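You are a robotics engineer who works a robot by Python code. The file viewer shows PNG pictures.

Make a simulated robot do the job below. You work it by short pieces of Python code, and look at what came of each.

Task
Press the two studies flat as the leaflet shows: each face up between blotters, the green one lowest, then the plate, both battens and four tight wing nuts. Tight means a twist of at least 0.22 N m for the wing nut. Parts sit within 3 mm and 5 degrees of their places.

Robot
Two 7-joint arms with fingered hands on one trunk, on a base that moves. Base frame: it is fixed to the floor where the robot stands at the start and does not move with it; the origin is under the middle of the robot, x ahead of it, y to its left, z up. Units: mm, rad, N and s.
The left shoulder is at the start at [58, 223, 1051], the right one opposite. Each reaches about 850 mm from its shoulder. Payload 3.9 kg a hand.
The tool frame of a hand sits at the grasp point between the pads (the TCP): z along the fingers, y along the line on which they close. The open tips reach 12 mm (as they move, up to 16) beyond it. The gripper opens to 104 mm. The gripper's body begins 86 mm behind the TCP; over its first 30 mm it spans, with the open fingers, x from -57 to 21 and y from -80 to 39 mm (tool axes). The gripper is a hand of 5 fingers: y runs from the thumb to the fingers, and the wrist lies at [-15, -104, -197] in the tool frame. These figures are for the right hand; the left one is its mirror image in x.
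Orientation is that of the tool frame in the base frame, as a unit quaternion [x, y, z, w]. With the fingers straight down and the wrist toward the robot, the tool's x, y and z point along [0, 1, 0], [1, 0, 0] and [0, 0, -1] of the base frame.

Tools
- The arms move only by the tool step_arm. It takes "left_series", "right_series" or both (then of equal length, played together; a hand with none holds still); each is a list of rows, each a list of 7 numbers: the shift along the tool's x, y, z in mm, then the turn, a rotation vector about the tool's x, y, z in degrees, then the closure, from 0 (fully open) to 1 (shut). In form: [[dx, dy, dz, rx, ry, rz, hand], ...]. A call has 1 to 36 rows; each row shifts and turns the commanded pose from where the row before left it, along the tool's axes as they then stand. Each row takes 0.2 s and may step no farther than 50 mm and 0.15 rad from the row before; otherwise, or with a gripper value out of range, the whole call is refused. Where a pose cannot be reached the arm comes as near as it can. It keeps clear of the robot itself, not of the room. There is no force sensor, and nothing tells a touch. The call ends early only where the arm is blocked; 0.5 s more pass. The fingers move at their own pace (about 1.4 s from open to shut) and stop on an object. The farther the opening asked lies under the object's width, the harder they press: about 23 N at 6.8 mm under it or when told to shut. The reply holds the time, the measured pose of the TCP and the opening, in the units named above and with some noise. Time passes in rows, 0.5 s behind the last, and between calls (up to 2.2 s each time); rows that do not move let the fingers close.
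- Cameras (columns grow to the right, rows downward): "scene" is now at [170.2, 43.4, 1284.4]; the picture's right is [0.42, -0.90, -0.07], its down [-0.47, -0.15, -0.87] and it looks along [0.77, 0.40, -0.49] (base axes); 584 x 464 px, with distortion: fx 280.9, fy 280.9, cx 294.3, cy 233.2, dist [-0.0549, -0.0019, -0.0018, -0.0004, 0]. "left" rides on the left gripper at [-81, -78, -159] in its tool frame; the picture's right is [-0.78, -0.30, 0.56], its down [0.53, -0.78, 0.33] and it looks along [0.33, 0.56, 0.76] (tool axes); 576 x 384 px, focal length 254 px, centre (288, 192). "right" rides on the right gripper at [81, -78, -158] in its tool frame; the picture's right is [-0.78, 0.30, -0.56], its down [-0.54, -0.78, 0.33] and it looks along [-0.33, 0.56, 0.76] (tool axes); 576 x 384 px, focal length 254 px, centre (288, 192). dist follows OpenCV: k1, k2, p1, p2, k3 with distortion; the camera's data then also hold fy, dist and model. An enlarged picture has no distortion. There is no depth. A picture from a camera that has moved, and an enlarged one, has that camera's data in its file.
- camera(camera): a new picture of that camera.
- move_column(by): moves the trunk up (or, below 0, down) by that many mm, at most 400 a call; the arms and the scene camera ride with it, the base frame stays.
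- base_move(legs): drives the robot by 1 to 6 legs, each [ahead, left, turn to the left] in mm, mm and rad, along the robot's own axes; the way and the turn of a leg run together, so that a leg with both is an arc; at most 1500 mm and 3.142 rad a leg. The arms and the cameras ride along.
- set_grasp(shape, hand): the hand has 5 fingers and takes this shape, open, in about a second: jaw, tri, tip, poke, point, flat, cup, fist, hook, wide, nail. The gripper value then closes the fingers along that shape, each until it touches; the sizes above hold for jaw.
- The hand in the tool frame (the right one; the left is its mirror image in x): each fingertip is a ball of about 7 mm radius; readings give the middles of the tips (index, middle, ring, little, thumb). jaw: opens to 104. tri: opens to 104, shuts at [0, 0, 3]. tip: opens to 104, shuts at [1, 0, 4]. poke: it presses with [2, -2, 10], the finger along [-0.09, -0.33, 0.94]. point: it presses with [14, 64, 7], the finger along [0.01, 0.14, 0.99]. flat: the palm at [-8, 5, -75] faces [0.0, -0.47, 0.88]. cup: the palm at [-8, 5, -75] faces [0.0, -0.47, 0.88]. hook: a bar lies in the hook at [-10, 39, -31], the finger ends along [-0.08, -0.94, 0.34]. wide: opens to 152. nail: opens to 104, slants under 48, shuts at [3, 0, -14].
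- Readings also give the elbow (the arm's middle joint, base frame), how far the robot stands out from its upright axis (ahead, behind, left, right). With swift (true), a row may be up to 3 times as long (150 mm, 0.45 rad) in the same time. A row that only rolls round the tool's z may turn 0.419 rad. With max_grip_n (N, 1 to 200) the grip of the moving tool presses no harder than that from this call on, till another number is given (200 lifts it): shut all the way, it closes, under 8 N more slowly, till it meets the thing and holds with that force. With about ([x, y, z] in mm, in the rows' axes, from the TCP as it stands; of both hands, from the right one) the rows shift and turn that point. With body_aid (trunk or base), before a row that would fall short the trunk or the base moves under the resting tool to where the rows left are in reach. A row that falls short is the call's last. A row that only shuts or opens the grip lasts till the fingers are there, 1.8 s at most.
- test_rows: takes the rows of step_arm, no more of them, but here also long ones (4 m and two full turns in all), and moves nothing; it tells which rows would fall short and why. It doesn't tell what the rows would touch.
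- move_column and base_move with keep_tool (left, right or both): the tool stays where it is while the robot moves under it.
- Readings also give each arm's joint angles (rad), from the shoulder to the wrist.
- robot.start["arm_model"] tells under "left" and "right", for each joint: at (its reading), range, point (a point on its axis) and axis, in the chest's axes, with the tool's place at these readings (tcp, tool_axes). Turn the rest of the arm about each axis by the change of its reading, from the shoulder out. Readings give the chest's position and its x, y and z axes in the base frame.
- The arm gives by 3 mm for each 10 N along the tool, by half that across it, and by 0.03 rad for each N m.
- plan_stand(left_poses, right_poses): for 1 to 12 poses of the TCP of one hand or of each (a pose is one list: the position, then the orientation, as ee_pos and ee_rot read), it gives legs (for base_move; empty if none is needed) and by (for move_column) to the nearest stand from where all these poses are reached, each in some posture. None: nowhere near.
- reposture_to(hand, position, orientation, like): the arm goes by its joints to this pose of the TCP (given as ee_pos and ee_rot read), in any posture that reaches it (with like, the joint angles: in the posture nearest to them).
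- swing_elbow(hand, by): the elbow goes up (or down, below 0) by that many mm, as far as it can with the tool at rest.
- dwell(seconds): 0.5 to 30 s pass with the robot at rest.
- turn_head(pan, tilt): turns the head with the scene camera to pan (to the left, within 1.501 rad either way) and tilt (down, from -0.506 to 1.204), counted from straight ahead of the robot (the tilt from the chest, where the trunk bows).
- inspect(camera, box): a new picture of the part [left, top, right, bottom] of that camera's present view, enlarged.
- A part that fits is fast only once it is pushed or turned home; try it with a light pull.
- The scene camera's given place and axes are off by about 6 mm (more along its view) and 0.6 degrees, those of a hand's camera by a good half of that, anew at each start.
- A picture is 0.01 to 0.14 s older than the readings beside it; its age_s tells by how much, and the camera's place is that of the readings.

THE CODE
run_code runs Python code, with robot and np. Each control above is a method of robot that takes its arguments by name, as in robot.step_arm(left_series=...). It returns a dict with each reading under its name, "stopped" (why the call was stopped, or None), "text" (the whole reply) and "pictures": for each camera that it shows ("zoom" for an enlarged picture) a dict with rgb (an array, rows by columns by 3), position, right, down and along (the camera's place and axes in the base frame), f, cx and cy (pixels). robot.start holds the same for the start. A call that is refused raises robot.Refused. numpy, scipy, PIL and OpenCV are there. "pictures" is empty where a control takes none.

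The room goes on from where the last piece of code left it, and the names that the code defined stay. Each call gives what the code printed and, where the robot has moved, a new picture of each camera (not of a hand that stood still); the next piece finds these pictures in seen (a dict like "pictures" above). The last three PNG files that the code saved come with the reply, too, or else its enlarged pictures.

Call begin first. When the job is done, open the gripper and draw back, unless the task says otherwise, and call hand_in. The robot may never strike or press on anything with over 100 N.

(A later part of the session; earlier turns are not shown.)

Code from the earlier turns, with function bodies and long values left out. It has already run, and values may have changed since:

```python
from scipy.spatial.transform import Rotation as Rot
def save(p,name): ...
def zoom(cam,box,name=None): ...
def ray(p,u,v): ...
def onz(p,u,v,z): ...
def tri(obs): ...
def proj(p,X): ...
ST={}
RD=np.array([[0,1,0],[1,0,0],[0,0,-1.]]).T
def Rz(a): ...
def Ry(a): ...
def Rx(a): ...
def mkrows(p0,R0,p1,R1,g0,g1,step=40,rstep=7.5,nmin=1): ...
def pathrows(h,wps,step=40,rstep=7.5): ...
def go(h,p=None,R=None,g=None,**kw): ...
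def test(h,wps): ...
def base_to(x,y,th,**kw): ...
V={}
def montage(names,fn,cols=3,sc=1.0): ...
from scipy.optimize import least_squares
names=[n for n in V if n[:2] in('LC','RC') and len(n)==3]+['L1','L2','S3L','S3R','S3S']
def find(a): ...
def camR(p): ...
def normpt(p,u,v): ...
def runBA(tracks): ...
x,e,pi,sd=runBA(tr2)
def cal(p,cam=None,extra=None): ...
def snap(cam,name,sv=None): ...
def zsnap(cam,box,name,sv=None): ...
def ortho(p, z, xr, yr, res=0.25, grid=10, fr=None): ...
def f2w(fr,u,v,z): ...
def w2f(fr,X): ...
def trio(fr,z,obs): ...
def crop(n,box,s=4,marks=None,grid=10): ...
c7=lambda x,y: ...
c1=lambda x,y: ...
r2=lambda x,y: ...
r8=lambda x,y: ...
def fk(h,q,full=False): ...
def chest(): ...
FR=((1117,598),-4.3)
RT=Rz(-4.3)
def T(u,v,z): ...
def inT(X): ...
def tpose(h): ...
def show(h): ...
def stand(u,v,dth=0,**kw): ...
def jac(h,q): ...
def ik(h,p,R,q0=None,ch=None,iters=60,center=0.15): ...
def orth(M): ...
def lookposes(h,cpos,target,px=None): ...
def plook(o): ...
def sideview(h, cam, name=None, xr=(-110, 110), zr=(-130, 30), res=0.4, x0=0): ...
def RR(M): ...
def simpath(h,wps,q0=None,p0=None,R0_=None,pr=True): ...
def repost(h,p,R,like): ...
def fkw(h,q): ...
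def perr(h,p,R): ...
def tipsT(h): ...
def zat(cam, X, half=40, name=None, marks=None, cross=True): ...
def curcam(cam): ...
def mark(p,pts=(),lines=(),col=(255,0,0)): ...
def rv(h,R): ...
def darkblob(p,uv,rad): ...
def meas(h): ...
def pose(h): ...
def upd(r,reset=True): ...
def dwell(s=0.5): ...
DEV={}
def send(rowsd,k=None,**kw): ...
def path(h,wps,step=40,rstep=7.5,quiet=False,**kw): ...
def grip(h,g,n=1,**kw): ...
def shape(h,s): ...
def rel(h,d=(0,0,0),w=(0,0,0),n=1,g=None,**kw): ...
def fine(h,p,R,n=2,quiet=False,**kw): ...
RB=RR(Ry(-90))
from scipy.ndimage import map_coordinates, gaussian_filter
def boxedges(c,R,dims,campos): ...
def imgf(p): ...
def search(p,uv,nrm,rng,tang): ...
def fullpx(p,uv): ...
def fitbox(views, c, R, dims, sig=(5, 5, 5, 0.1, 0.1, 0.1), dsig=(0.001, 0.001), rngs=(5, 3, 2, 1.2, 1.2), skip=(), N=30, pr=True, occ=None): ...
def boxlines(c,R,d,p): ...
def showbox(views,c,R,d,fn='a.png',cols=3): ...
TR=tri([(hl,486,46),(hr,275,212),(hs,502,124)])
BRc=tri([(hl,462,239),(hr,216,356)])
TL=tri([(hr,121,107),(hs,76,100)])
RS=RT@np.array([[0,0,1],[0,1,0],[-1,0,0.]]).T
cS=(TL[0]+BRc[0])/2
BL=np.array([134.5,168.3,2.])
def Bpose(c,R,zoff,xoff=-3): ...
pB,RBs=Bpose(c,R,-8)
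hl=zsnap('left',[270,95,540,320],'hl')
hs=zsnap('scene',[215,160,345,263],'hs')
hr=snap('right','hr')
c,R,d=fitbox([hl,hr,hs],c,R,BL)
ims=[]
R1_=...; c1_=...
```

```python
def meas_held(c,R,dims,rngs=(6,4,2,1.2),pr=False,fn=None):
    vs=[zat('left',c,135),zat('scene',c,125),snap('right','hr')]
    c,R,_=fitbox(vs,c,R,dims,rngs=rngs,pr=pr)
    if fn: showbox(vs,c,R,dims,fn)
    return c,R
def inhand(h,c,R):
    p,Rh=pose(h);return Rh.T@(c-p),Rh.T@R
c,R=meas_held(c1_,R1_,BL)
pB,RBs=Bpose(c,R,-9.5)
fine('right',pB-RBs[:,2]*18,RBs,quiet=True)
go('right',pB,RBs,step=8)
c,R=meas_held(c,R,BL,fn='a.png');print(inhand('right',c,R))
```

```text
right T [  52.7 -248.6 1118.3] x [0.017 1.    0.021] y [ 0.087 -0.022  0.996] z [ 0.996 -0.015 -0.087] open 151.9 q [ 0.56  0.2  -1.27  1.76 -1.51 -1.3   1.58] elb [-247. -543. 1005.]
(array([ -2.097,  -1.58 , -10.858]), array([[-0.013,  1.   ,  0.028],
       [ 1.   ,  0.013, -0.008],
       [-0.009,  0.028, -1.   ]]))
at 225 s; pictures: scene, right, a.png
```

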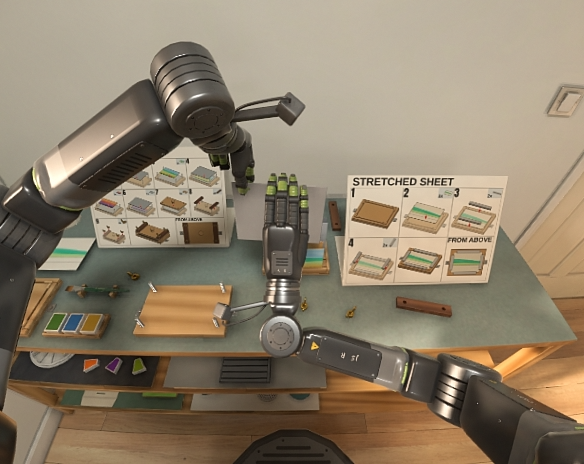

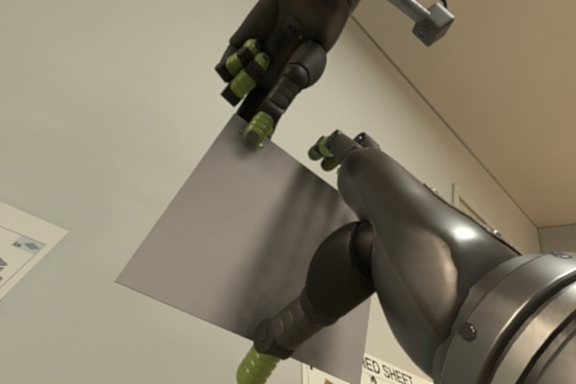

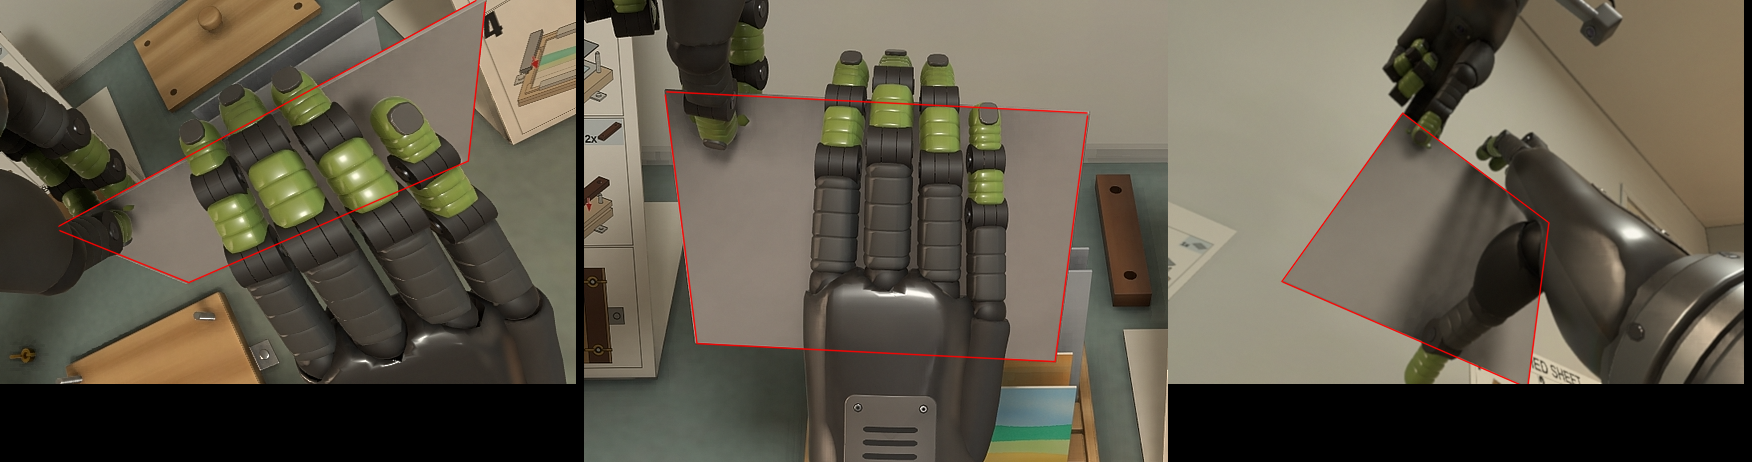

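```python
rel('right',(-1,0,-1.2))
grip('right',0.085,max_grip_n=6);print(ST['right_opening'],ST['right_fingertips'])
grip('right',0.165,max_grip_n=6);dwell(1.0);print(ST['right_opening'],ST['right_fingertips'],DEV['right'])
c,R=meas_held(c,R,BL);print(inhand('right',c,R))
pB,Rb=pose('right')
montage([zat('left',pB+Rb@np.array([-10,70,-10]),45)['rgb'],zat('right',pB+Rb@np.array([0,-70,-10]),30)['rgb'],zat('right',pB+Rb@np.array([-5,70,-10]),35)['rgb']],'a.png')
```

```text
139.7 [[6.2, 75.4, -8.6], [-10.7, 77.0, -6.5], [-26.9, 76.7, -10.5], [-43.9, 72.6, -32.2], [-0.2, -78.3, -8.8]]
124.6 [[5.9, 69.9, -4.6], [-10.6, 67.0, -1.1], [-27.6, 64.8, -2.9], [-43.3, 63.4, -22.3], [-0.3, -65.2, -2.2]] (array([-0.924,  0.074,  0.607]), array([-0.52 , -0.517, -2.87 ]))
(array([ 2.421, -1.763, -9.024]), array([[-0.052,  0.999, -0.007],
       [ 0.999,  0.052, -0.002],
       [-0.001, -0.007, -1.   ]]))
at 228 s; pictures: scene, right, a.png
```

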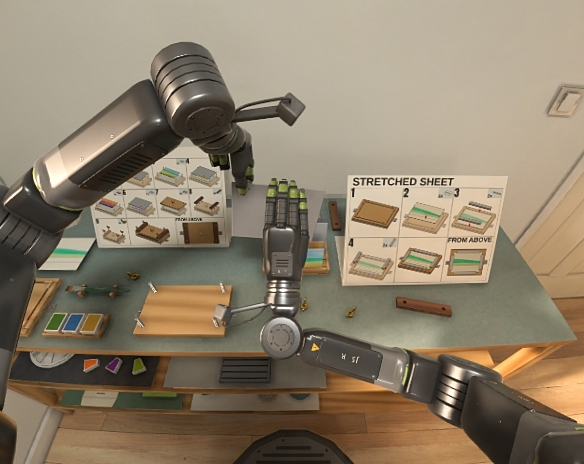

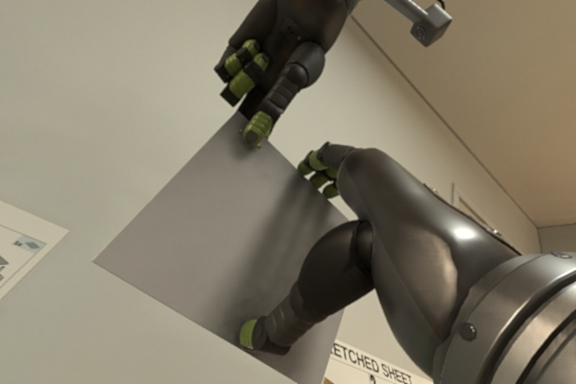

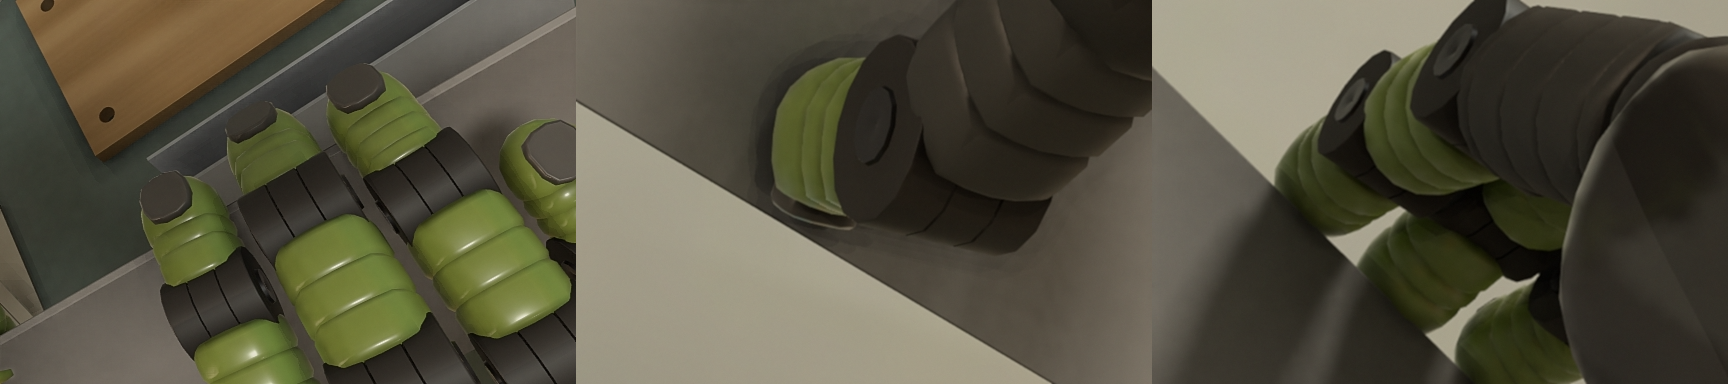

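```python
pB,Rb=pose('right')
go('right',pB-Rb[:,2]*10+Rb[:,1]*3,Rb,quiet=True,step=5)
grip('right',0.0)
go('right',pB-Rb[:,2]*30,Rb,step=10)
c,R=meas_held(c,R,BL,rngs=(12,8,5,3,2,1.2),pr=True,fn='a.png');print(inhand('right',c,R),inhand('left',c,R))
```

```text
right T [  21.2 -248.1 1120.1] x [0.016 1.    0.02 ] y [ 0.087 -0.021  0.996] z [ 0.996 -0.014 -0.087] open 151.8 q [ 0.52  0.22 -1.31  1.85 -1.54 -1.33  1.53] elb [-254. -553.  996.]
c [  42.62 -246.26 1113.47] dims [134.5 168.3   2. ] axes(T)
 [[0.06, -0.105, 0.993], [0.042, 0.994, 0.103], [-0.997, 0.036, 0.064]]
 resid [(0, 0, 29, -0.07), (0, 1, 14, -0.06), (0, 2, 2, 0.94), (0, 3, 27, 0.08), (1, 0, 21, 0.05), (1, 2, 22, 0.21), (1, 3, 26, -0.47), (2, 0, 19, -0.01), (2, 1, 13, -0.04), (2, 2, 18, 0.08), (2, 3, 5, -0.11)]
(array([ 2.024, -4.749, 21.927]), array([[-0.084,  0.996,  0.021],
       [ 0.996,  0.085, -0.024],
       [-0.026,  0.019, -0.999]])) (array([-56.12 ,  -7.374,  66.334]), array([[-0.104,  0.994,  0.037],
       [ 0.059,  0.044, -0.997],
       [-0.993, -0.102, -0.064]]))
at 231 s; pictures: scene, right, a.png
```

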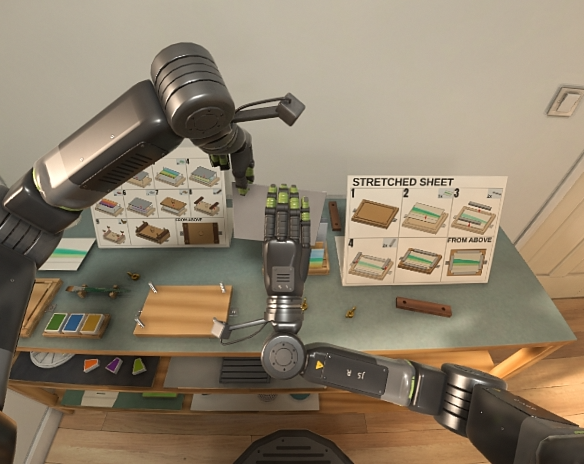

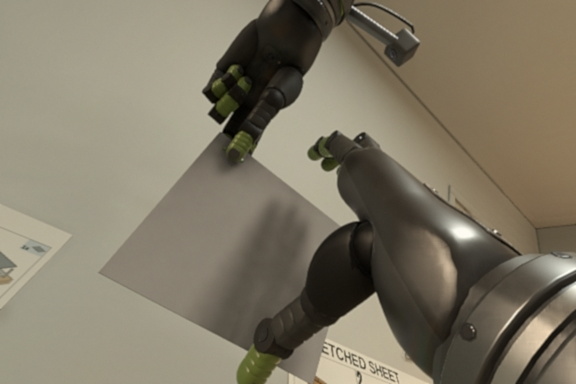

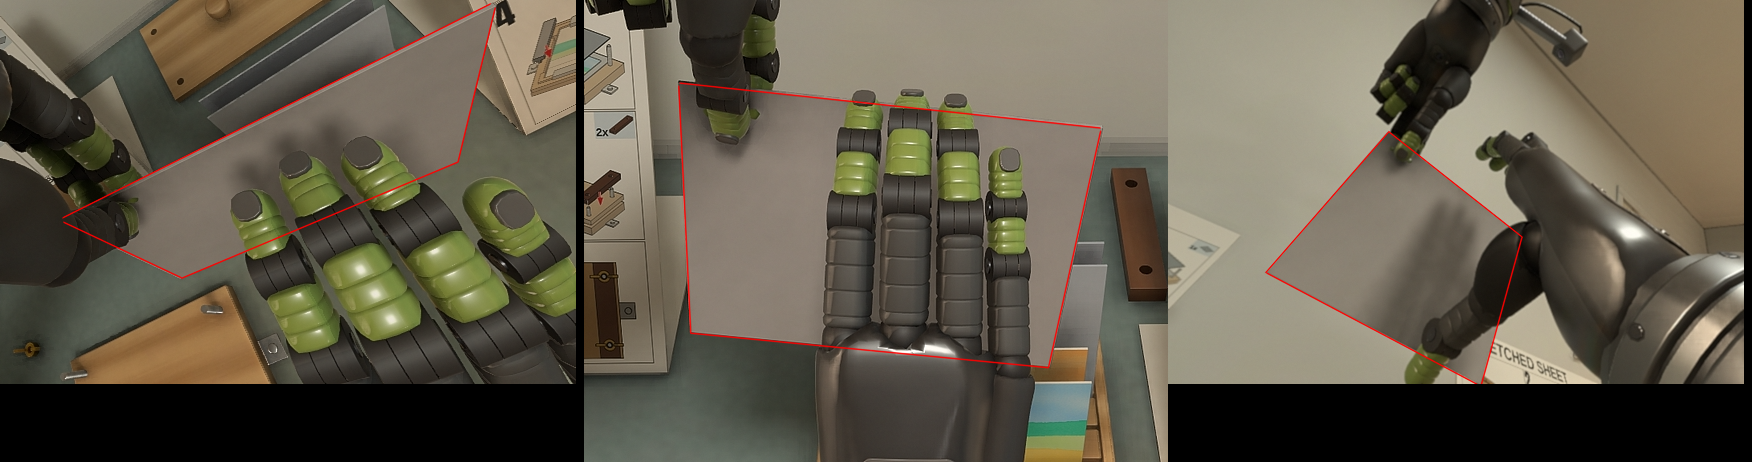

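```python
def Bpose(c,R,zoff,xoff=-3,tilt=0):
    Rb=np.c_[R[:,1],R[:,0],-R[:,2]]@Rx(tilt); return c-Rb@np.array([xoff,0,zoff]),Rb
pB,RBs=Bpose(c,R,-14.5,tilt=-3)
print('edges in tool',[ (RBs.T@(c+R[:,0]*s*67-pB)).round(1) for s in(1,-1)])
fine('right',pB-RBs[:,2]*25,RBs,quiet=True)
go('right',pB,RBs,step=8)
c,R=meas_held(c,R,BL,pr=False);ci,Ri=inhand('right',c,R);print([(ci+Ri[:,0]*s*67).round(1) for s in(1,-1)])
ims=[]
for op in(143,139.5,136):
    grip('right',1-op/152,max_grip_n=4);dwell(0.7);print(op,ST['right_opening'],ST['right_fingertips'])
    c,R=meas_held(c,R,BL,pr=False);ci,Ri=inhand('right',c,R);print([(ci+Ri[:,0]*s*67).round(1) for s in(1,-1)])
    p=zat('right',pB+RBs@np.array([0,-70,-12]),30);ims.append(mark(p,lines=boxlines(c,R,BL,p)))
    p=zat('right',pB+RBs@np.array([0,70,-12]),35);ims.append(mark(p,lines=boxlines(c,R,BL,p)))
montage(ims[::2]+ims[1::2],'a.png')
```

```text
edges in tool [array([ -3. ,  66.9, -11. ]), array([ -3. , -66.9, -18. ])]
right T [  57.9 -244.  1113.2] x [0.042 0.994 0.103] y [ 0.008 -0.104  0.995] z [ 0.999 -0.041 -0.012] open 151.8 q [ 0.57  0.14 -1.28  1.62 -1.62 -1.37  1.74] elb [-241. -524. 1002.]
[array([ -2.7,  66.6, -11.4]), array([ -3. , -67.4, -15.6])]
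143 143.8 [[5.4, 76.3, -9.5], [-11.1, 78.3, -10.8], [-27.5, 79.3, -12.7], [-44.9, 73.7, -33.7], [-0.5, -76.0, -8.8]]
[array([ -3.1,  66.4, -11.4]), array([ -2.7, -67.5,  -8.9])]
139.5 141.0 [[5.5, 74.1, -7.1], [-10.5, 75.9, -7.7], [-27.4, 73.0, -7.9], [-42.5, 67.8, -26.5], [-0.2, -75.6, -7.8]]
[array([-3.2, 64.9, -9.6]), array([  0.5, -68.9,  -3.6])]
136 132.4 [[5.5, 72.9, -6.1], [-11.1, 73.5, -5.5], [-26.7, 71.8, -7.3], [-43.3, 64.2, -25.3], [-0.1, -73.8, -7.4]]
[array([-3.5, 63. , -8.2]), array([  4.3, -70.6,  -1.5])]
at 239 s; pictures: scene, right, a.png
```

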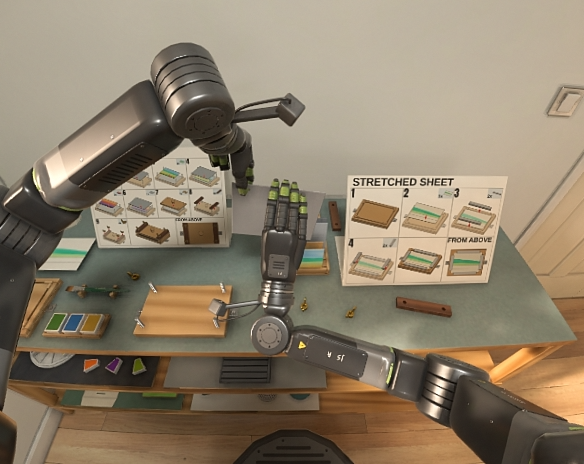

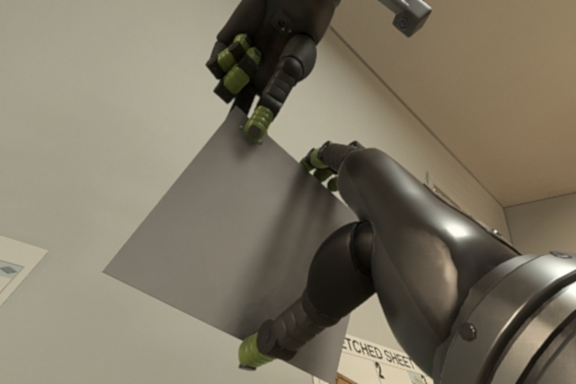

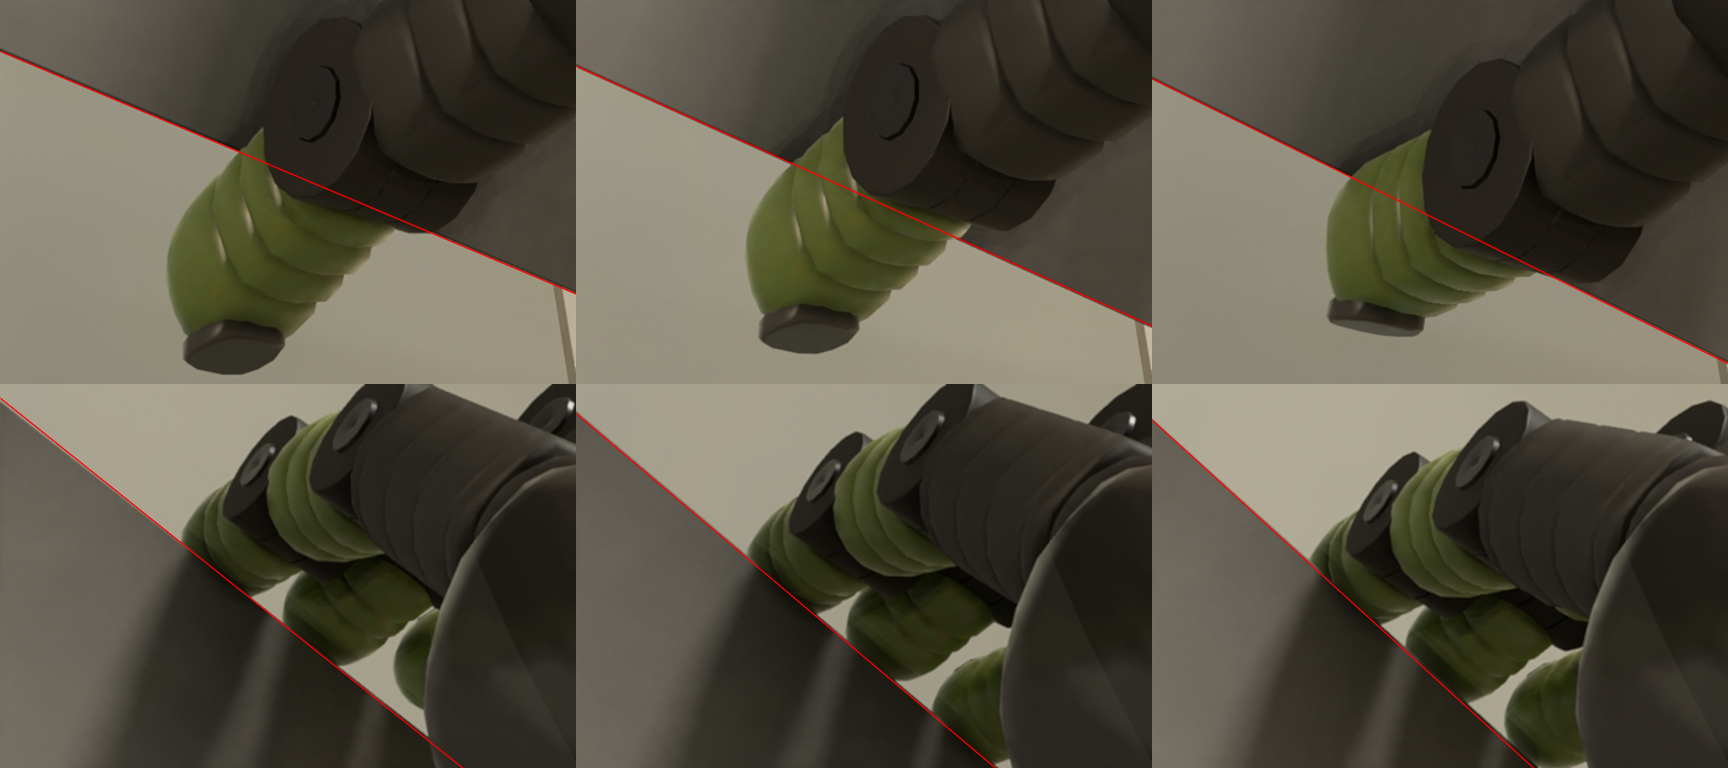

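```python
pB,Rb=pose('right')
grip('right',0.0,max_grip_n=200)
go('right',pB-Rb[:,2]*35,Rb,step=10,quiet=True)
go('right',T(-10,-330,1120),RB)
c,R=meas_held(c,R,BL,rngs=(12,8,5,3,2,1.2),pr=True,fn='a.png');HL=inhand('left',c,R);print(HL)
print('pinch in sheet',R.T@(pose('left')[0]+pose('left')[1]@np.array([0,0,4])-c))
montage([ortho(V[n],z,(-125,-55),(-140,140),0.4,10,FR) for n in ['LC7','LC8','LC1','LC2'] for z in(815,821)],'b.png',cols=2)
```

```text
right T [ -11.3 -330.  1122. ] x [0.002 1.    0.001] y [ 0.001 -0.001  1.   ] z [ 1.    -0.002 -0.001] open 151.0 q [ 0.46  0.5  -1.32  2.04 -1.64 -1.35  1.64] elb [-287. -639. 1010.]
c [  45.   -246.21 1112.22] dims [134.5 168.3   2. ] axes(T)
 [[0.016, -0.123, 0.992], [0.039, 0.992, 0.122], [-0.999, 0.037, 0.021]]
 resid [(0, 0, 21, -0.27), (0, 1, 19, 0.14), (0, 2, 1, 1.12), (0, 3, 24, 0.13), (1, 0, 26, 0.14), (1, 1, 25, -0.09), (1, 2, 24, 0.23), (1, 3, 7, -0.69), (2, 0, 9, -0.56), (2, 1, 21, 0.06), (2, 2, 19, -0.01), (2, 3, 13, -0.31)]
(array([-56.081,  -4.992,  67.585]), array([[-0.122,  0.992,  0.038],
       [ 0.016,  0.041, -0.999],
       [-0.992, -0.121, -0.021]]))
pinch in sheet [56.353 63.522 -1.499]
at 242 s; pictures: scene, right, a.png, b.png
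```

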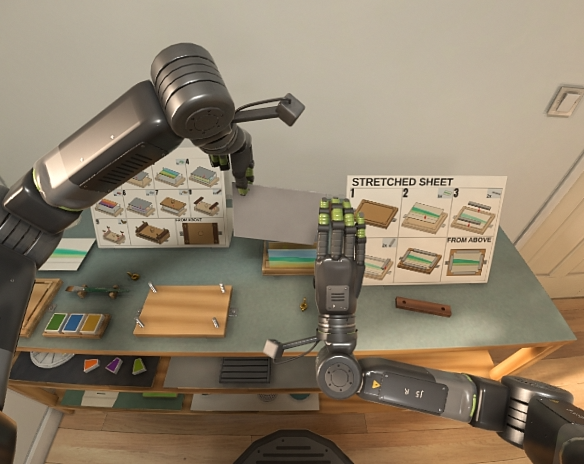

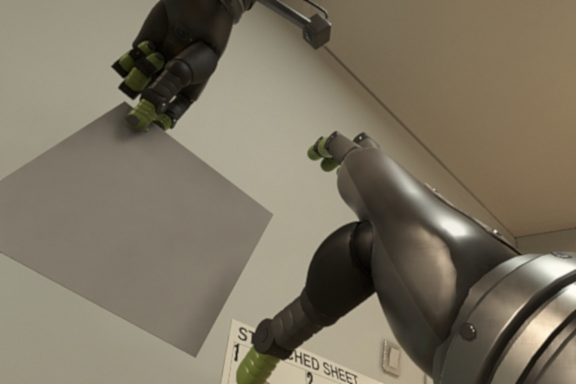

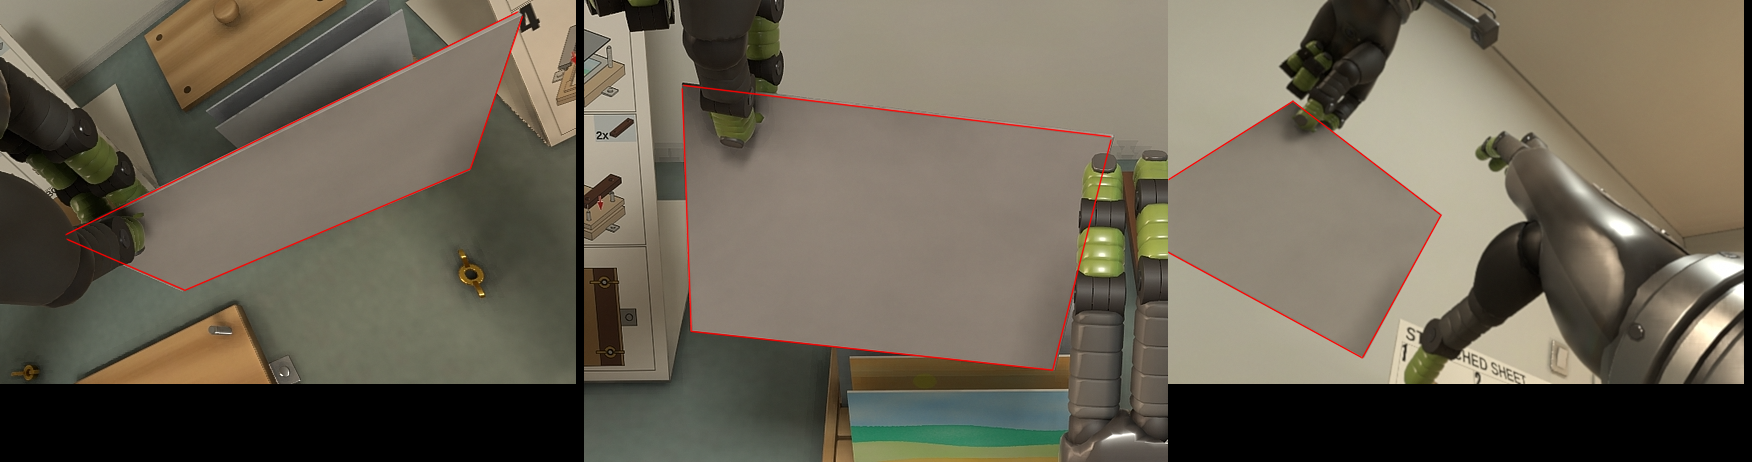

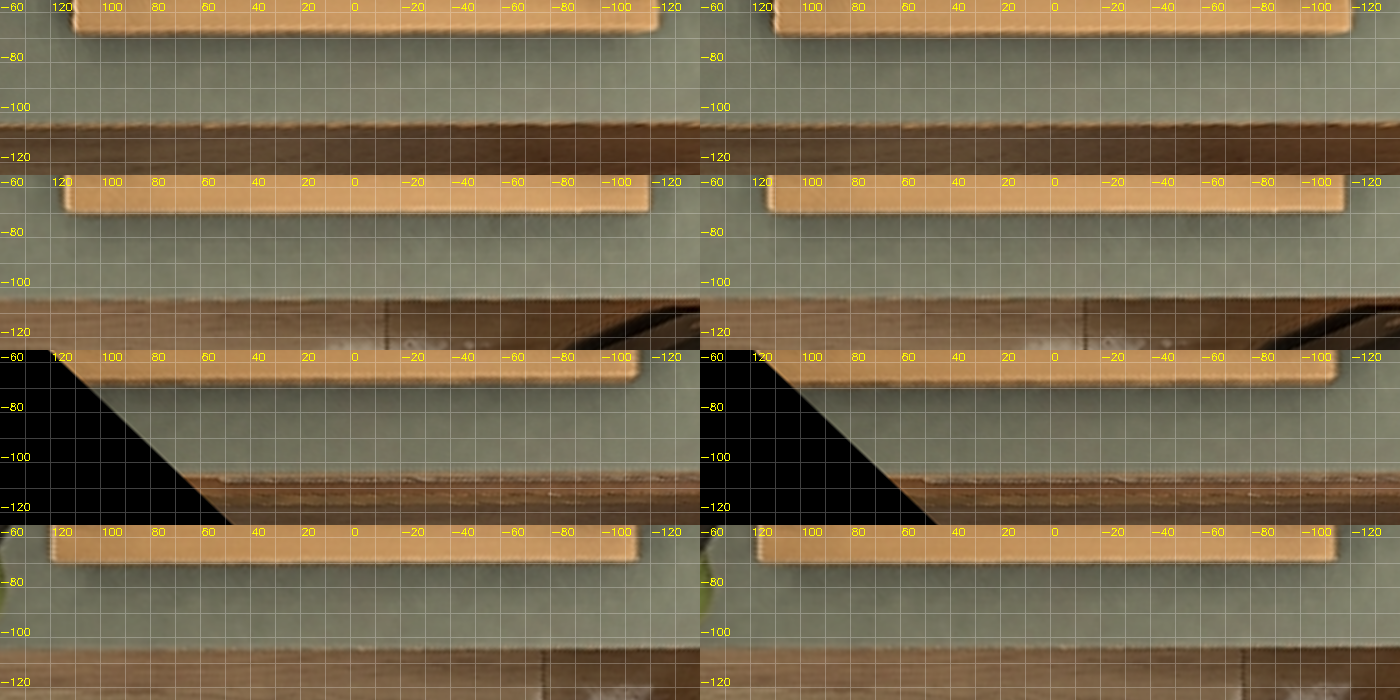

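```python
vs=[V[n] for n in['LC7base','LC8','LC2','LC4','LC1','LC3','LC0','LC6','RC3','RC8','RC1','RC4']]
cb,Rb_,db=fitbox(vs,T(.5,-1.7,829),RT,(140,220,20),dsig=(3,3),rngs=(3,2,1.2,1.0))
for t in(14,16,18,20,22):
    cb,Rb_,db=fitbox(vs,T(.5,-1.7,839-t/2),RT,(140,220,t),dsig=(3,3),sig=(5,5,5,1e-4,1e-4,.1),rngs=(2,1.2,1.0),pr=False);print(t,inT(cb).round(2),db.round(2),'top',cb[2]+t/2,np.degrees((RT.T@Rb_)[1,0]).round(2))
Xs=x[18+6*len(names):].reshape(-1,3);Xt=np.array([inT(a) for a in Xs]);m=(Xt[:,2]<826)
print(np.sort(Xt[m,2]).round(1))
```

```text
c [  0.25  -1.16 829.3 ] dims [139.3 220.9  20. ] axes(T)
 [[1.0, 0.004, 0.002], [-0.004, 1.0, 0.003], [-0.002, -0.003, 1.0]]
 resid [(0, 2, 26, -0.32), (0, 3, 21, 0.01), (1, 0, 29, 0.07), (1, 1, 29, -0.05), (1, 2, 14, 0.23), (1, 3, 19, 0.15), (2, 0, 30, 0.06), (2, 1, 30, -0.04), (2, 2, 22, -0.03), (2, 3, 23, -0.03), (3, 0, 18, 0.03), (3, 1, 16, 0.14), (3, 2, 22, 0.13), (3, 3, 24, 0.02), (4, 0, 22, 0.01), (4, 2, 19, 0.1), (4, 3, 23, -0.09), (5, 0, 22, -0.07), (5, 1, 14, -0.04), (5, 3, 9, -0.16), (6, 0, 13, -0.08), (6, 1, 15, 0.15), (6, 2, 18, -0.02), (6, 3, 3, 0.59), (7, 0, 23, 0.13), (7, 1, 5, -0.9), (7, 2, 8, -0.13), (7, 3, 11, -0.1), (8, 0, 16, -0.27), (8, 1, 4, -0.12), (8, 3, 2, -0.86), (9, 3, 2, 0.76), (10, 0, 13, -0.23), (10, 3, 14, 0.04), (11, 0, 9, -0.43), (11, 3, 13, 0.24)]
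14 [  0.32  -1.03 831.99] [139.39 221.24  14.  ] top 838.9878225907047 0.2
16 [  0.37  -1.01 830.73] [139.48 221.44  16.  ] top 838.7280661931381 0.19
18 [  0.46  -0.9  829.14] [139.75 221.84  18.  ] top 838.1368598211865 0.18
20 [  0.28  -1.06 829.12] [139.37 221.13  20.  ] top 839.1233399352093 0.22
22 [  0.26  -1.03 828.25] [139.32 220.99  22.  ] top 839.2525497663291 0.2
[813.  813.9 819.2 820.9 821.8 822.1 822.2 822.6 822.8 822.9 823.3 823.4 824.4 824.7 825.1 825.4]
at 242 s; pictures: none, as the robot has not moved
```

```python
FR=(tuple(T(0.3,-1.05,0)[:2]),-4.1);RT=Rz(-4.1);R0=RT@RD;RB=RR(Ry(-90));ZB=839.0
def stand(u,v,dth=0,**kw):
    P=T(u,v,0); r=base_to(P[0],P[1],np.radians(FR[1]+dth),**kw); print('T stand',inT([*ST['robot x, y, heading'][:2],0]).round(1)); return r
def chest_at(u,v,dth=0,low=0):
    # low = mm below the top position (rough model)
    pit=np.interp(low,[0,215,390],[0.003,0.17,0.4]);fw=np.interp(low,[0,215,390],[-28,20,80])
    Rh=Rz(FR[1]+dth);return T(u,v,1270-low)+Rh@np.array([fw,0,0]),Rh@Ry(np.degrees(pit))
for (u,v,low) in[(-620,-60,100),(-620,-60,200),(-680,-100,200),(-560,-100,100)]:
    ch=chest_at(u,v,0,low);q=np.array(ST['left_joint angles']);print(u,v,low)
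    for pp,tl in[((-100,64,1100),0),((-100,64,1000),-35),((-80,64,900),-65),((-80,64,843),-65),((-80,0,843),-65)]:
        q,err,mg,pts=ik('left',T(*pp),RR(Ry(tl)),q,ch);print('  ',pp,round(err,1),round(mg,2),q.round(2),inT(pts[5]).round(),inT(pts[3]).round())
```

```text
-620 -60 100
   (-100, 64, 1100) 0.0 0.51 [ 1.92  0.67 -1.5   1.84  1.24 -1.49  1.18] [-204.   79. 1297.] [-329.  350. 1240.]
   (-100, 64, 1000) 0.0 0.26 [ 1.31  0.77 -1.44  2.25  0.06 -1.48  1.47] [-299.   79. 1102.] [-353.  377. 1087.]
   (-80, 64, 900) 0.0 0.65 [ 0.59  0.64 -1.21  1.87 -1.14 -1.15  1.77] [-303.   79.  889.] [-447.  342.  932.]
   (-80, 64, 843) 0.0 0.82 [ 0.41  0.53 -1.06  1.69 -1.37 -1.01  1.9 ] [-303.   79.  832.] [-483.  314.  896.]
   (-80, 0, 843) 0.0 0.75 [ 0.4   0.35 -1.04  1.62 -1.42 -1.01  1.8 ] [-303.   15.  832.] [-479.  258.  873.]
-620 -60 200
   (-100, 64, 1100) 0.0 0.42 [ 2.24  0.63 -1.5   1.74  1.47 -1.58  1.1 ] [-204.   79. 1297.] [-327.  340. 1203.]
   (-100, 64, 1000) 0.0 0.17 [ 1.83  0.79 -1.54  2.34  0.44 -1.57  1.54] [-299.   79. 1102.] [-323.  381. 1091.]
   (-80, 64, 900) 0.0 0.33 [ 0.87  0.73 -1.26  2.18 -0.87 -1.3   1.54] [-303.   79.  889.] [-394.  368.  875.]
   (-80, 64, 843) 0.0 0.46 [ 0.56  0.64 -1.04  2.05 -1.09 -1.1   1.57] [-303.   79.  832.] [-449.  344.  818.]
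   (-80, 0, 843) 0.0 0.54 [ 0.49  0.39 -0.97  1.97 -1.17 -1.04  1.41] [-303.   15.  832.] [-455.  271.  776.]
-680 -100 200
   (-100, 64, 1100) 0.0 0.45 [ 2.14  0.63 -1.44  1.52  1.39 -1.56  0.88] [-204.   79. 1297.] [-375.  300. 1179.]
   (-100, 64, 1000) 0.0 0.35 [ 1.7   0.88 -1.4   2.16  0.42 -1.35  1.36] [-299.   79. 1102.] [-401.  361. 1061.]
   (-80, 64, 900) 0.0 0.5 [ 0.93  0.8  -1.21  2.02 -0.81 -1.12  1.66] [-303.   79.  889.] [-451.  343.  897.]
   (-80, 64, 843) 0.0 0.62 [ 0.68  0.7  -1.02  1.89 -1.02 -0.98  1.7 ] [-303.   79.  832.] [-487.  320.  842.]
   (-80, 0, 843) 0.0 0.67 [ 0.61  0.47 -0.93  1.85 -1.07 -0.95  1.53] [-303.   15.  832.] [-484.  256.  801.]
-560 -100 100
   (-100, 64, 1100) 0.0 0.42 [ 1.96  0.86 -1.49  2.09  1.3  -1.53  1.23] [-204.   79. 1297.] [-310.  357. 1240.]
   (-100, 64, 1000) 0.0 0.03 [ 1.24  0.96 -1.43  2.48  0.02 -1.52  1.49] [-299.   79. 1102.] [-340.  379. 1088.]
   (-80, 64, 900) 0.0 0.46 [ 0.45  0.81 -1.19  2.05 -1.22 -1.2   1.81] [-303.   79.  889.] [-435.  346.  946.]
   (-80, 64, 843) 0.0 0.64 [ 0.26  0.69 -1.03  1.87 -1.43 -1.07  1.93] [-303.   79.  832.] [-471.  319.  911.]
   (-80, 0, 843) 0.0 0.69 [ 0.23  0.49 -1.    1.82 -1.48 -1.03  1.8 ] [-303.   15.  832.] [-473.  262.  876.]
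at 242 s; pictures: none, as the robot has not moved
```

```python
go('right',T(0,-420,1120),RR(Ry(-40)))
go('left',T(60,-150,1130),R0,step=20)
stand(-610,-60)
path('left',[(T(-60,64,1080),R0),(T(-80,64,980),RR(Ry(-35))),(T(-85,64,930),RR(Ry(-62)))],step=20,rstep=4)
o=lookposes('right',T(-20,-140,1130),T(-20,0,840));plook(o)
```

```text
right T [   0.5 -419.6 1119.7] x [-0.002  1.    -0.001] y [0.764 0.003 0.645] z [ 0.645  0.    -0.764] open 151.0 q [ 0.63  0.73 -0.91  2.51 -0.21 -1.53  1.08] elb [-269. -704. 1075.]
left T [  59.8 -149.9 1129.4] x [ 0.     1.    -0.005] y [ 1.    -0.    -0.001] z [-0.001 -0.005 -1.   ] open 0.0 q [ 1.35  0.65 -1.12  1.96  0.91 -1.68  1.12] elb [-150.  132. 1222.]
base [503.6, 580.1, -0.058] chest [474.8, 581.6, 1272.4]
T stand [-610.8  -60.7    0. ]
left T [-86.5  65.  928.8] x [-0.001  1.     0.004] y [ 0.465 -0.004  0.885] z [ 0.885  0.003 -0.465] open 0.0 q [ 0.65  0.59 -1.49  1.64 -1.13 -1.25  2.01] elb [-437.  329. 1048.]
0 tcp [-102.  -44.  983.] z [-0.    0.86 -0.51] y [-0.   -0.51 -0.86] mg 0.35 q [ 0.9  0.2 -0.8  1.4  1.  -1.7  2.4] wr [-116. -160. 1173.] el [-339. -343. 1081.]
1 tcp [-93. -26. 992.] z [ 0.14  0.84 -0.52] y [-0.22 -0.48 -0.85] mg 0.23 q [ 0.9  0.1 -0.6  1.3  0.9 -1.8  2.6] wr [-112. -138. 1184.] el [-341. -300. 1070.]
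2 tcp [-80. -10. 999.] z [ 0.27  0.8  -0.54] y [-0.42 -0.41 -0.81] mg 0.14 q [ 0.8 -0.1 -0.4  1.3  0.7 -1.9  2.7] wr [-103. -117. 1194.] el [-346. -246. 1067.]
3 tcp [ -62.    2. 1005.] z [ 0.39  0.72 -0.58] y [-0.59 -0.29 -0.75] mg 0.09 q [ 0.9 -0.3 -0.2  1.2  0.4 -1.9  2.9] wr [ -87. -100. 1203.] el [-348. -195. 1081.]
4 tcp [ -19.   12. 1010.] z [ 0.53  0.5  -0.69] y [-0.81  0.05 -0.59] mg 0.43 q [ 1.5  0.  -1.7  0.8 -1.1  1.2  0.4] wr [ -44.  -78. 1213.] el [-273. -272. 1255.]
5 tcp [   3.   10. 1009.] z [ 0.55  0.37 -0.75] y [-0.83  0.24 -0.5 ] mg 0.30 q [ 1.5 -0.1 -1.7  0.5 -1.1  1.3  0.5] wr [ -20.  -75. 1215.] el [-278. -230. 1248.]
6 tcp [ -21. -141.  936.] z [-0.53  0.23 -0.81] y [ 0.81  0.43 -0.41] mg 0.44 q [ 1.2  0.1 -1.   0.5  1.4 -1.3 -0.1] wr [   4. -244. 1133.] el [-290. -308. 1168.]
7 tcp [ -43. -138.  937.] z [-0.55  0.36 -0.75] y [ 0.83  0.24 -0.5 ] mg 0.66 q [ 1.1  0.3 -1.   0.8  1.3 -1.3  0.4] wr [ -20. -247. 1132.] el [-305. -350. 1143.]
8 tcp [ -63. -130.  941.] z [-0.54  0.49 -0.69] y [ 0.8   0.04 -0.59] mg 0.63 q [ 1.1  0.3 -1.   1.   1.3 -1.4  0.7] wr [ -45. -244. 1133.] el [-319. -374. 1128.]
9 tcp [ -81. -118.  947.] z [-0.48  0.61 -0.63] y [ 0.72 -0.14 -0.68] mg 0.60 q [ 1.   0.4 -0.9  1.1  1.3 -1.4  1.1] wr [ -68. -235. 1137.] el [-330. -387. 1116.]
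10 tcp [ -94. -102.  955.] z [-0.39  0.71 -0.58] y [ 0.59 -0.29 -0.76] mg 0.55 q [ 1.   0.4 -0.9  1.3  1.2 -1.5  1.5] wr [ -88. -221. 1144.] el [-336. -391. 1107.]
11 tcp [-102.  -84.  964.] z [-0.28  0.79 -0.54] y [ 0.41 -0.41 -0.81] mg 0.50 q [ 0.9  0.4 -0.9  1.3  1.2 -1.5  1.8] wr [-103. -204. 1152.] el [-339. -386. 1100.]
12 tcp [-105.  -64.  973.] z [-0.15  0.84 -0.52] y [ 0.21 -0.49 -0.85] mg 0.44 q [ 0.9  0.3 -0.9  1.4  1.1 -1.6  2.1] wr [-113. -183. 1163.] el [-339. -371. 1092.]
at 253 s; pictures: scene, right, left
```

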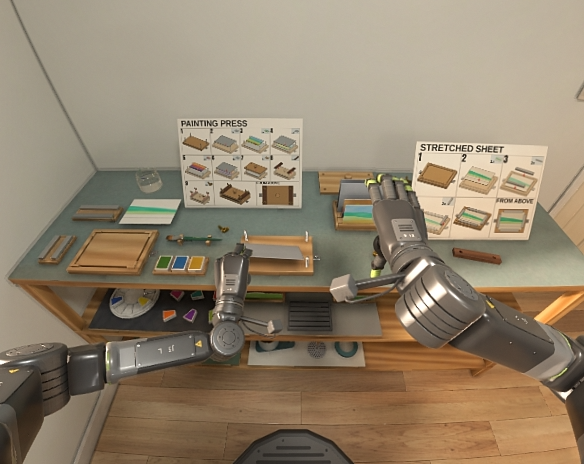

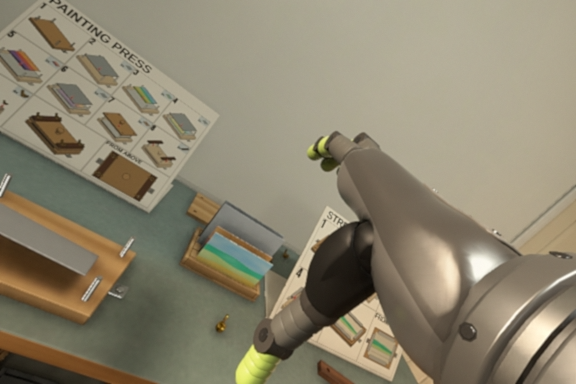

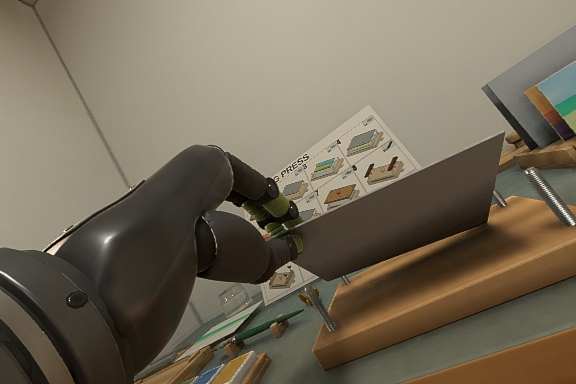

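```python
rel('left',(0,0,25),n=3)
shape('right','jaw')
a,p,R,q,mg,pts=o[9];RVIEW=R;PVIEW=p+RT@np.array([10,-20,50])
path('right',[(T(-60,-200,1060),R),(PVIEW,R)])
def held(h,H):
    p,R=pose(h);return p+R@H[0],R@H[1]
c,R=held('left',HL)
vs=[snap('left','l'),zat('right',c,130),zat('scene',c,130)]
c,R,_=fitbox(vs,c,R,BL,rngs=(12,8,5,3,2,1.2));showbox(vs,c,R,BL);HL=inhand('left',c,R);print(HL)
```

```text
right T [ -68.9 -138.6  999.7] x [0.503 0.78  0.372] y [ 0.719 -0.138 -0.681] z [-0.48  0.61 -0.63] open 101.7 q [ 0.94  0.25 -0.5   1.17  0.96 -1.72  1.01] elb [-329. -352. 1096.]
c [-34.53   9.6  912.16] dims [134.5 168.3   2. ] axes(T)
 [[-0.804, -0.106, 0.584], [-0.052, 0.993, 0.109], [-0.592, 0.057, -0.804]]
 resid [(0, 0, 20, 0.09), (0, 1, 28, -0.07), (0, 2, 17, 0.29), (0, 3, 20, -0.1), (1, 0, 14, 0.1), (1, 1, 0, -0.87), (1, 2, 24, 0.01), (2, 0, 14, -0.3), (2, 1, 3, 0.63), (2, 2, 4, -0.12)]
(array([-55.667, -12.74 ,  65.174]), array([[-0.103,  0.993,  0.054],
       [ 0.143,  0.068, -0.987],
       [-0.984, -0.094, -0.149]]))
at 259 s; pictures: scene, right, left, a.png
```

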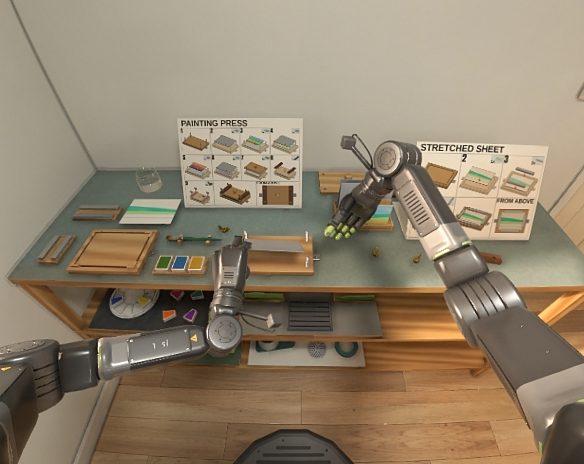

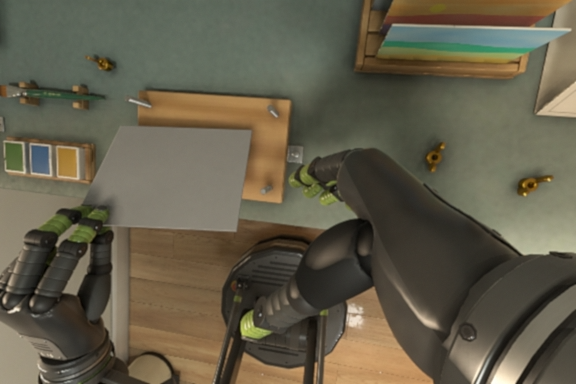

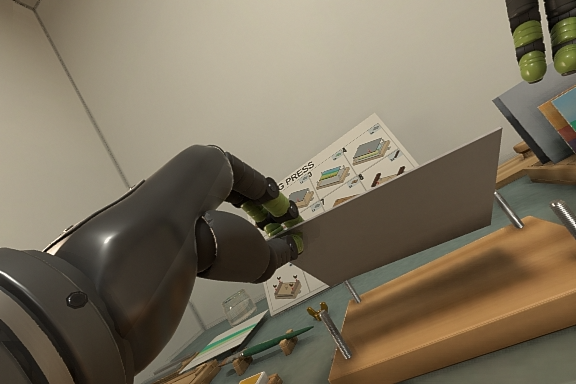

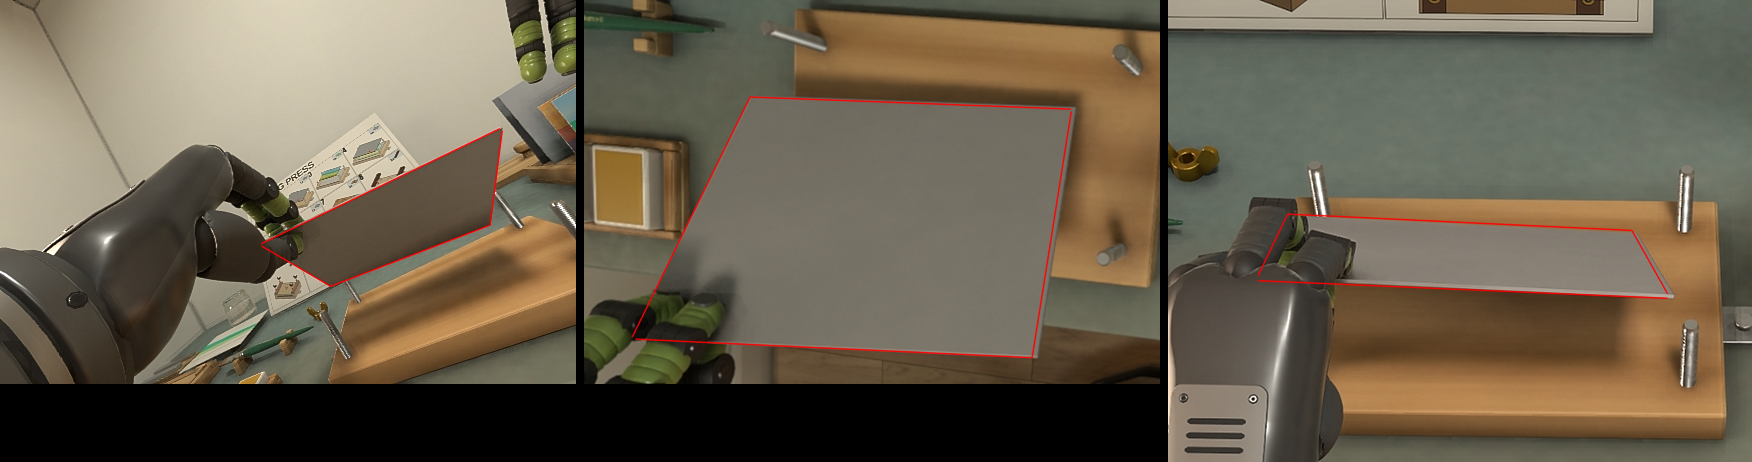

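```python
def sheetR(tau): 
    t=np.radians(tau);return RT@np.array([[-np.cos(t),0,np.sin(t)],[0,1,0],[-np.sin(t),0,-np.cos(t)]]).T
def tool_for(c,R,H): 
    Rh=R@H[1].T;return c-Rh@H[0],Rh
def corners(c,R,d): return np.array([inT(c+R@np.array([a*d[0]/2,b*d[1]/2,0])) for a,b in[(1,1),(1,-1),(-1,-1),(-1,1)]]).round(1)
def meas_low(c,R,dims=BL,rngs=(6,4,2,1.2),fn='a.png',pr=False):
    vs=[snap('left','l'),zat('right',c,130),zat('scene',c,130)]
    c,R,_=fitbox(vs,c,R,dims,rngs=rngs,pr=pr)
    if fn: showbox(vs,c,R,dims,fn)
    return c,R
Rs=sheetR(20);far=T(45,0,ZB+1+12);p,Rh=tool_for(far+Rs[:,0]*67.25,Rs,HL)
print(inT(p),RT.T@Rh)
go('left',p+np.array([0,0,20]),Rh,step=10,rstep=3)
c,R=meas_low(*held('left',HL));HL=inhand('left',c,R);print(corners(c,R,BL),HL)
p,Rh=tool_for(far+Rs[:,0]*67.25,Rs,HL)
go('left',p,Rh,step=5,rstep=2)
c,R=meas_low(*held('left',HL));HL=inhand('left',c,R);print(corners(c,R,BL),HL)
```

```text
[-74.853  62.269 895.522] [[ 0.078  0.204  0.976]
 [ 0.993  0.068 -0.094]
 [-0.086  0.977 -0.197]]
left T [-75.3  62.1 916.2] x [ 0.08   0.993 -0.092] y [0.207 0.074 0.976] z [ 0.975 -0.097 -0.2  ] open 0.0 q [ 0.62  0.46 -1.52  1.28 -1.49 -1.37  2.44] elb [-430.  294. 1026.]
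[[-81.6  81.6 918.6]
 [-77.1 -86.6 920.8]
 [ 47.3 -83.9 869.8]
 [ 42.9  84.3 867.6]] (array([-56.11 , -14.08 ,  67.302]), array([[-0.128,  0.991,  0.033],
       [ 0.177,  0.056, -0.983],
       [-0.976, -0.12 , -0.183]]))
left T [-74.9  64.2 895.3] x [ 0.109  0.991 -0.074] y [0.17  0.054 0.984] z [ 0.979 -0.12  -0.163] open 0.0 q [ 0.61  0.42 -1.55  1.13 -1.56 -1.41  2.55] elb [-431.  280. 1020.]
[[-83.   84.4 899.4]
 [-81.2 -83.8 895.2]
 [ 44.9 -81.3 848.2]
 [ 43.1  87.  852.5]] (array([-54.472, -14.995,  65.723]), array([[-0.146,  0.988,  0.051],
       [ 0.183,  0.078, -0.98 ],
       [-0.972, -0.134, -0.192]]))
at 263 s; pictures: scene, left, a.png
```

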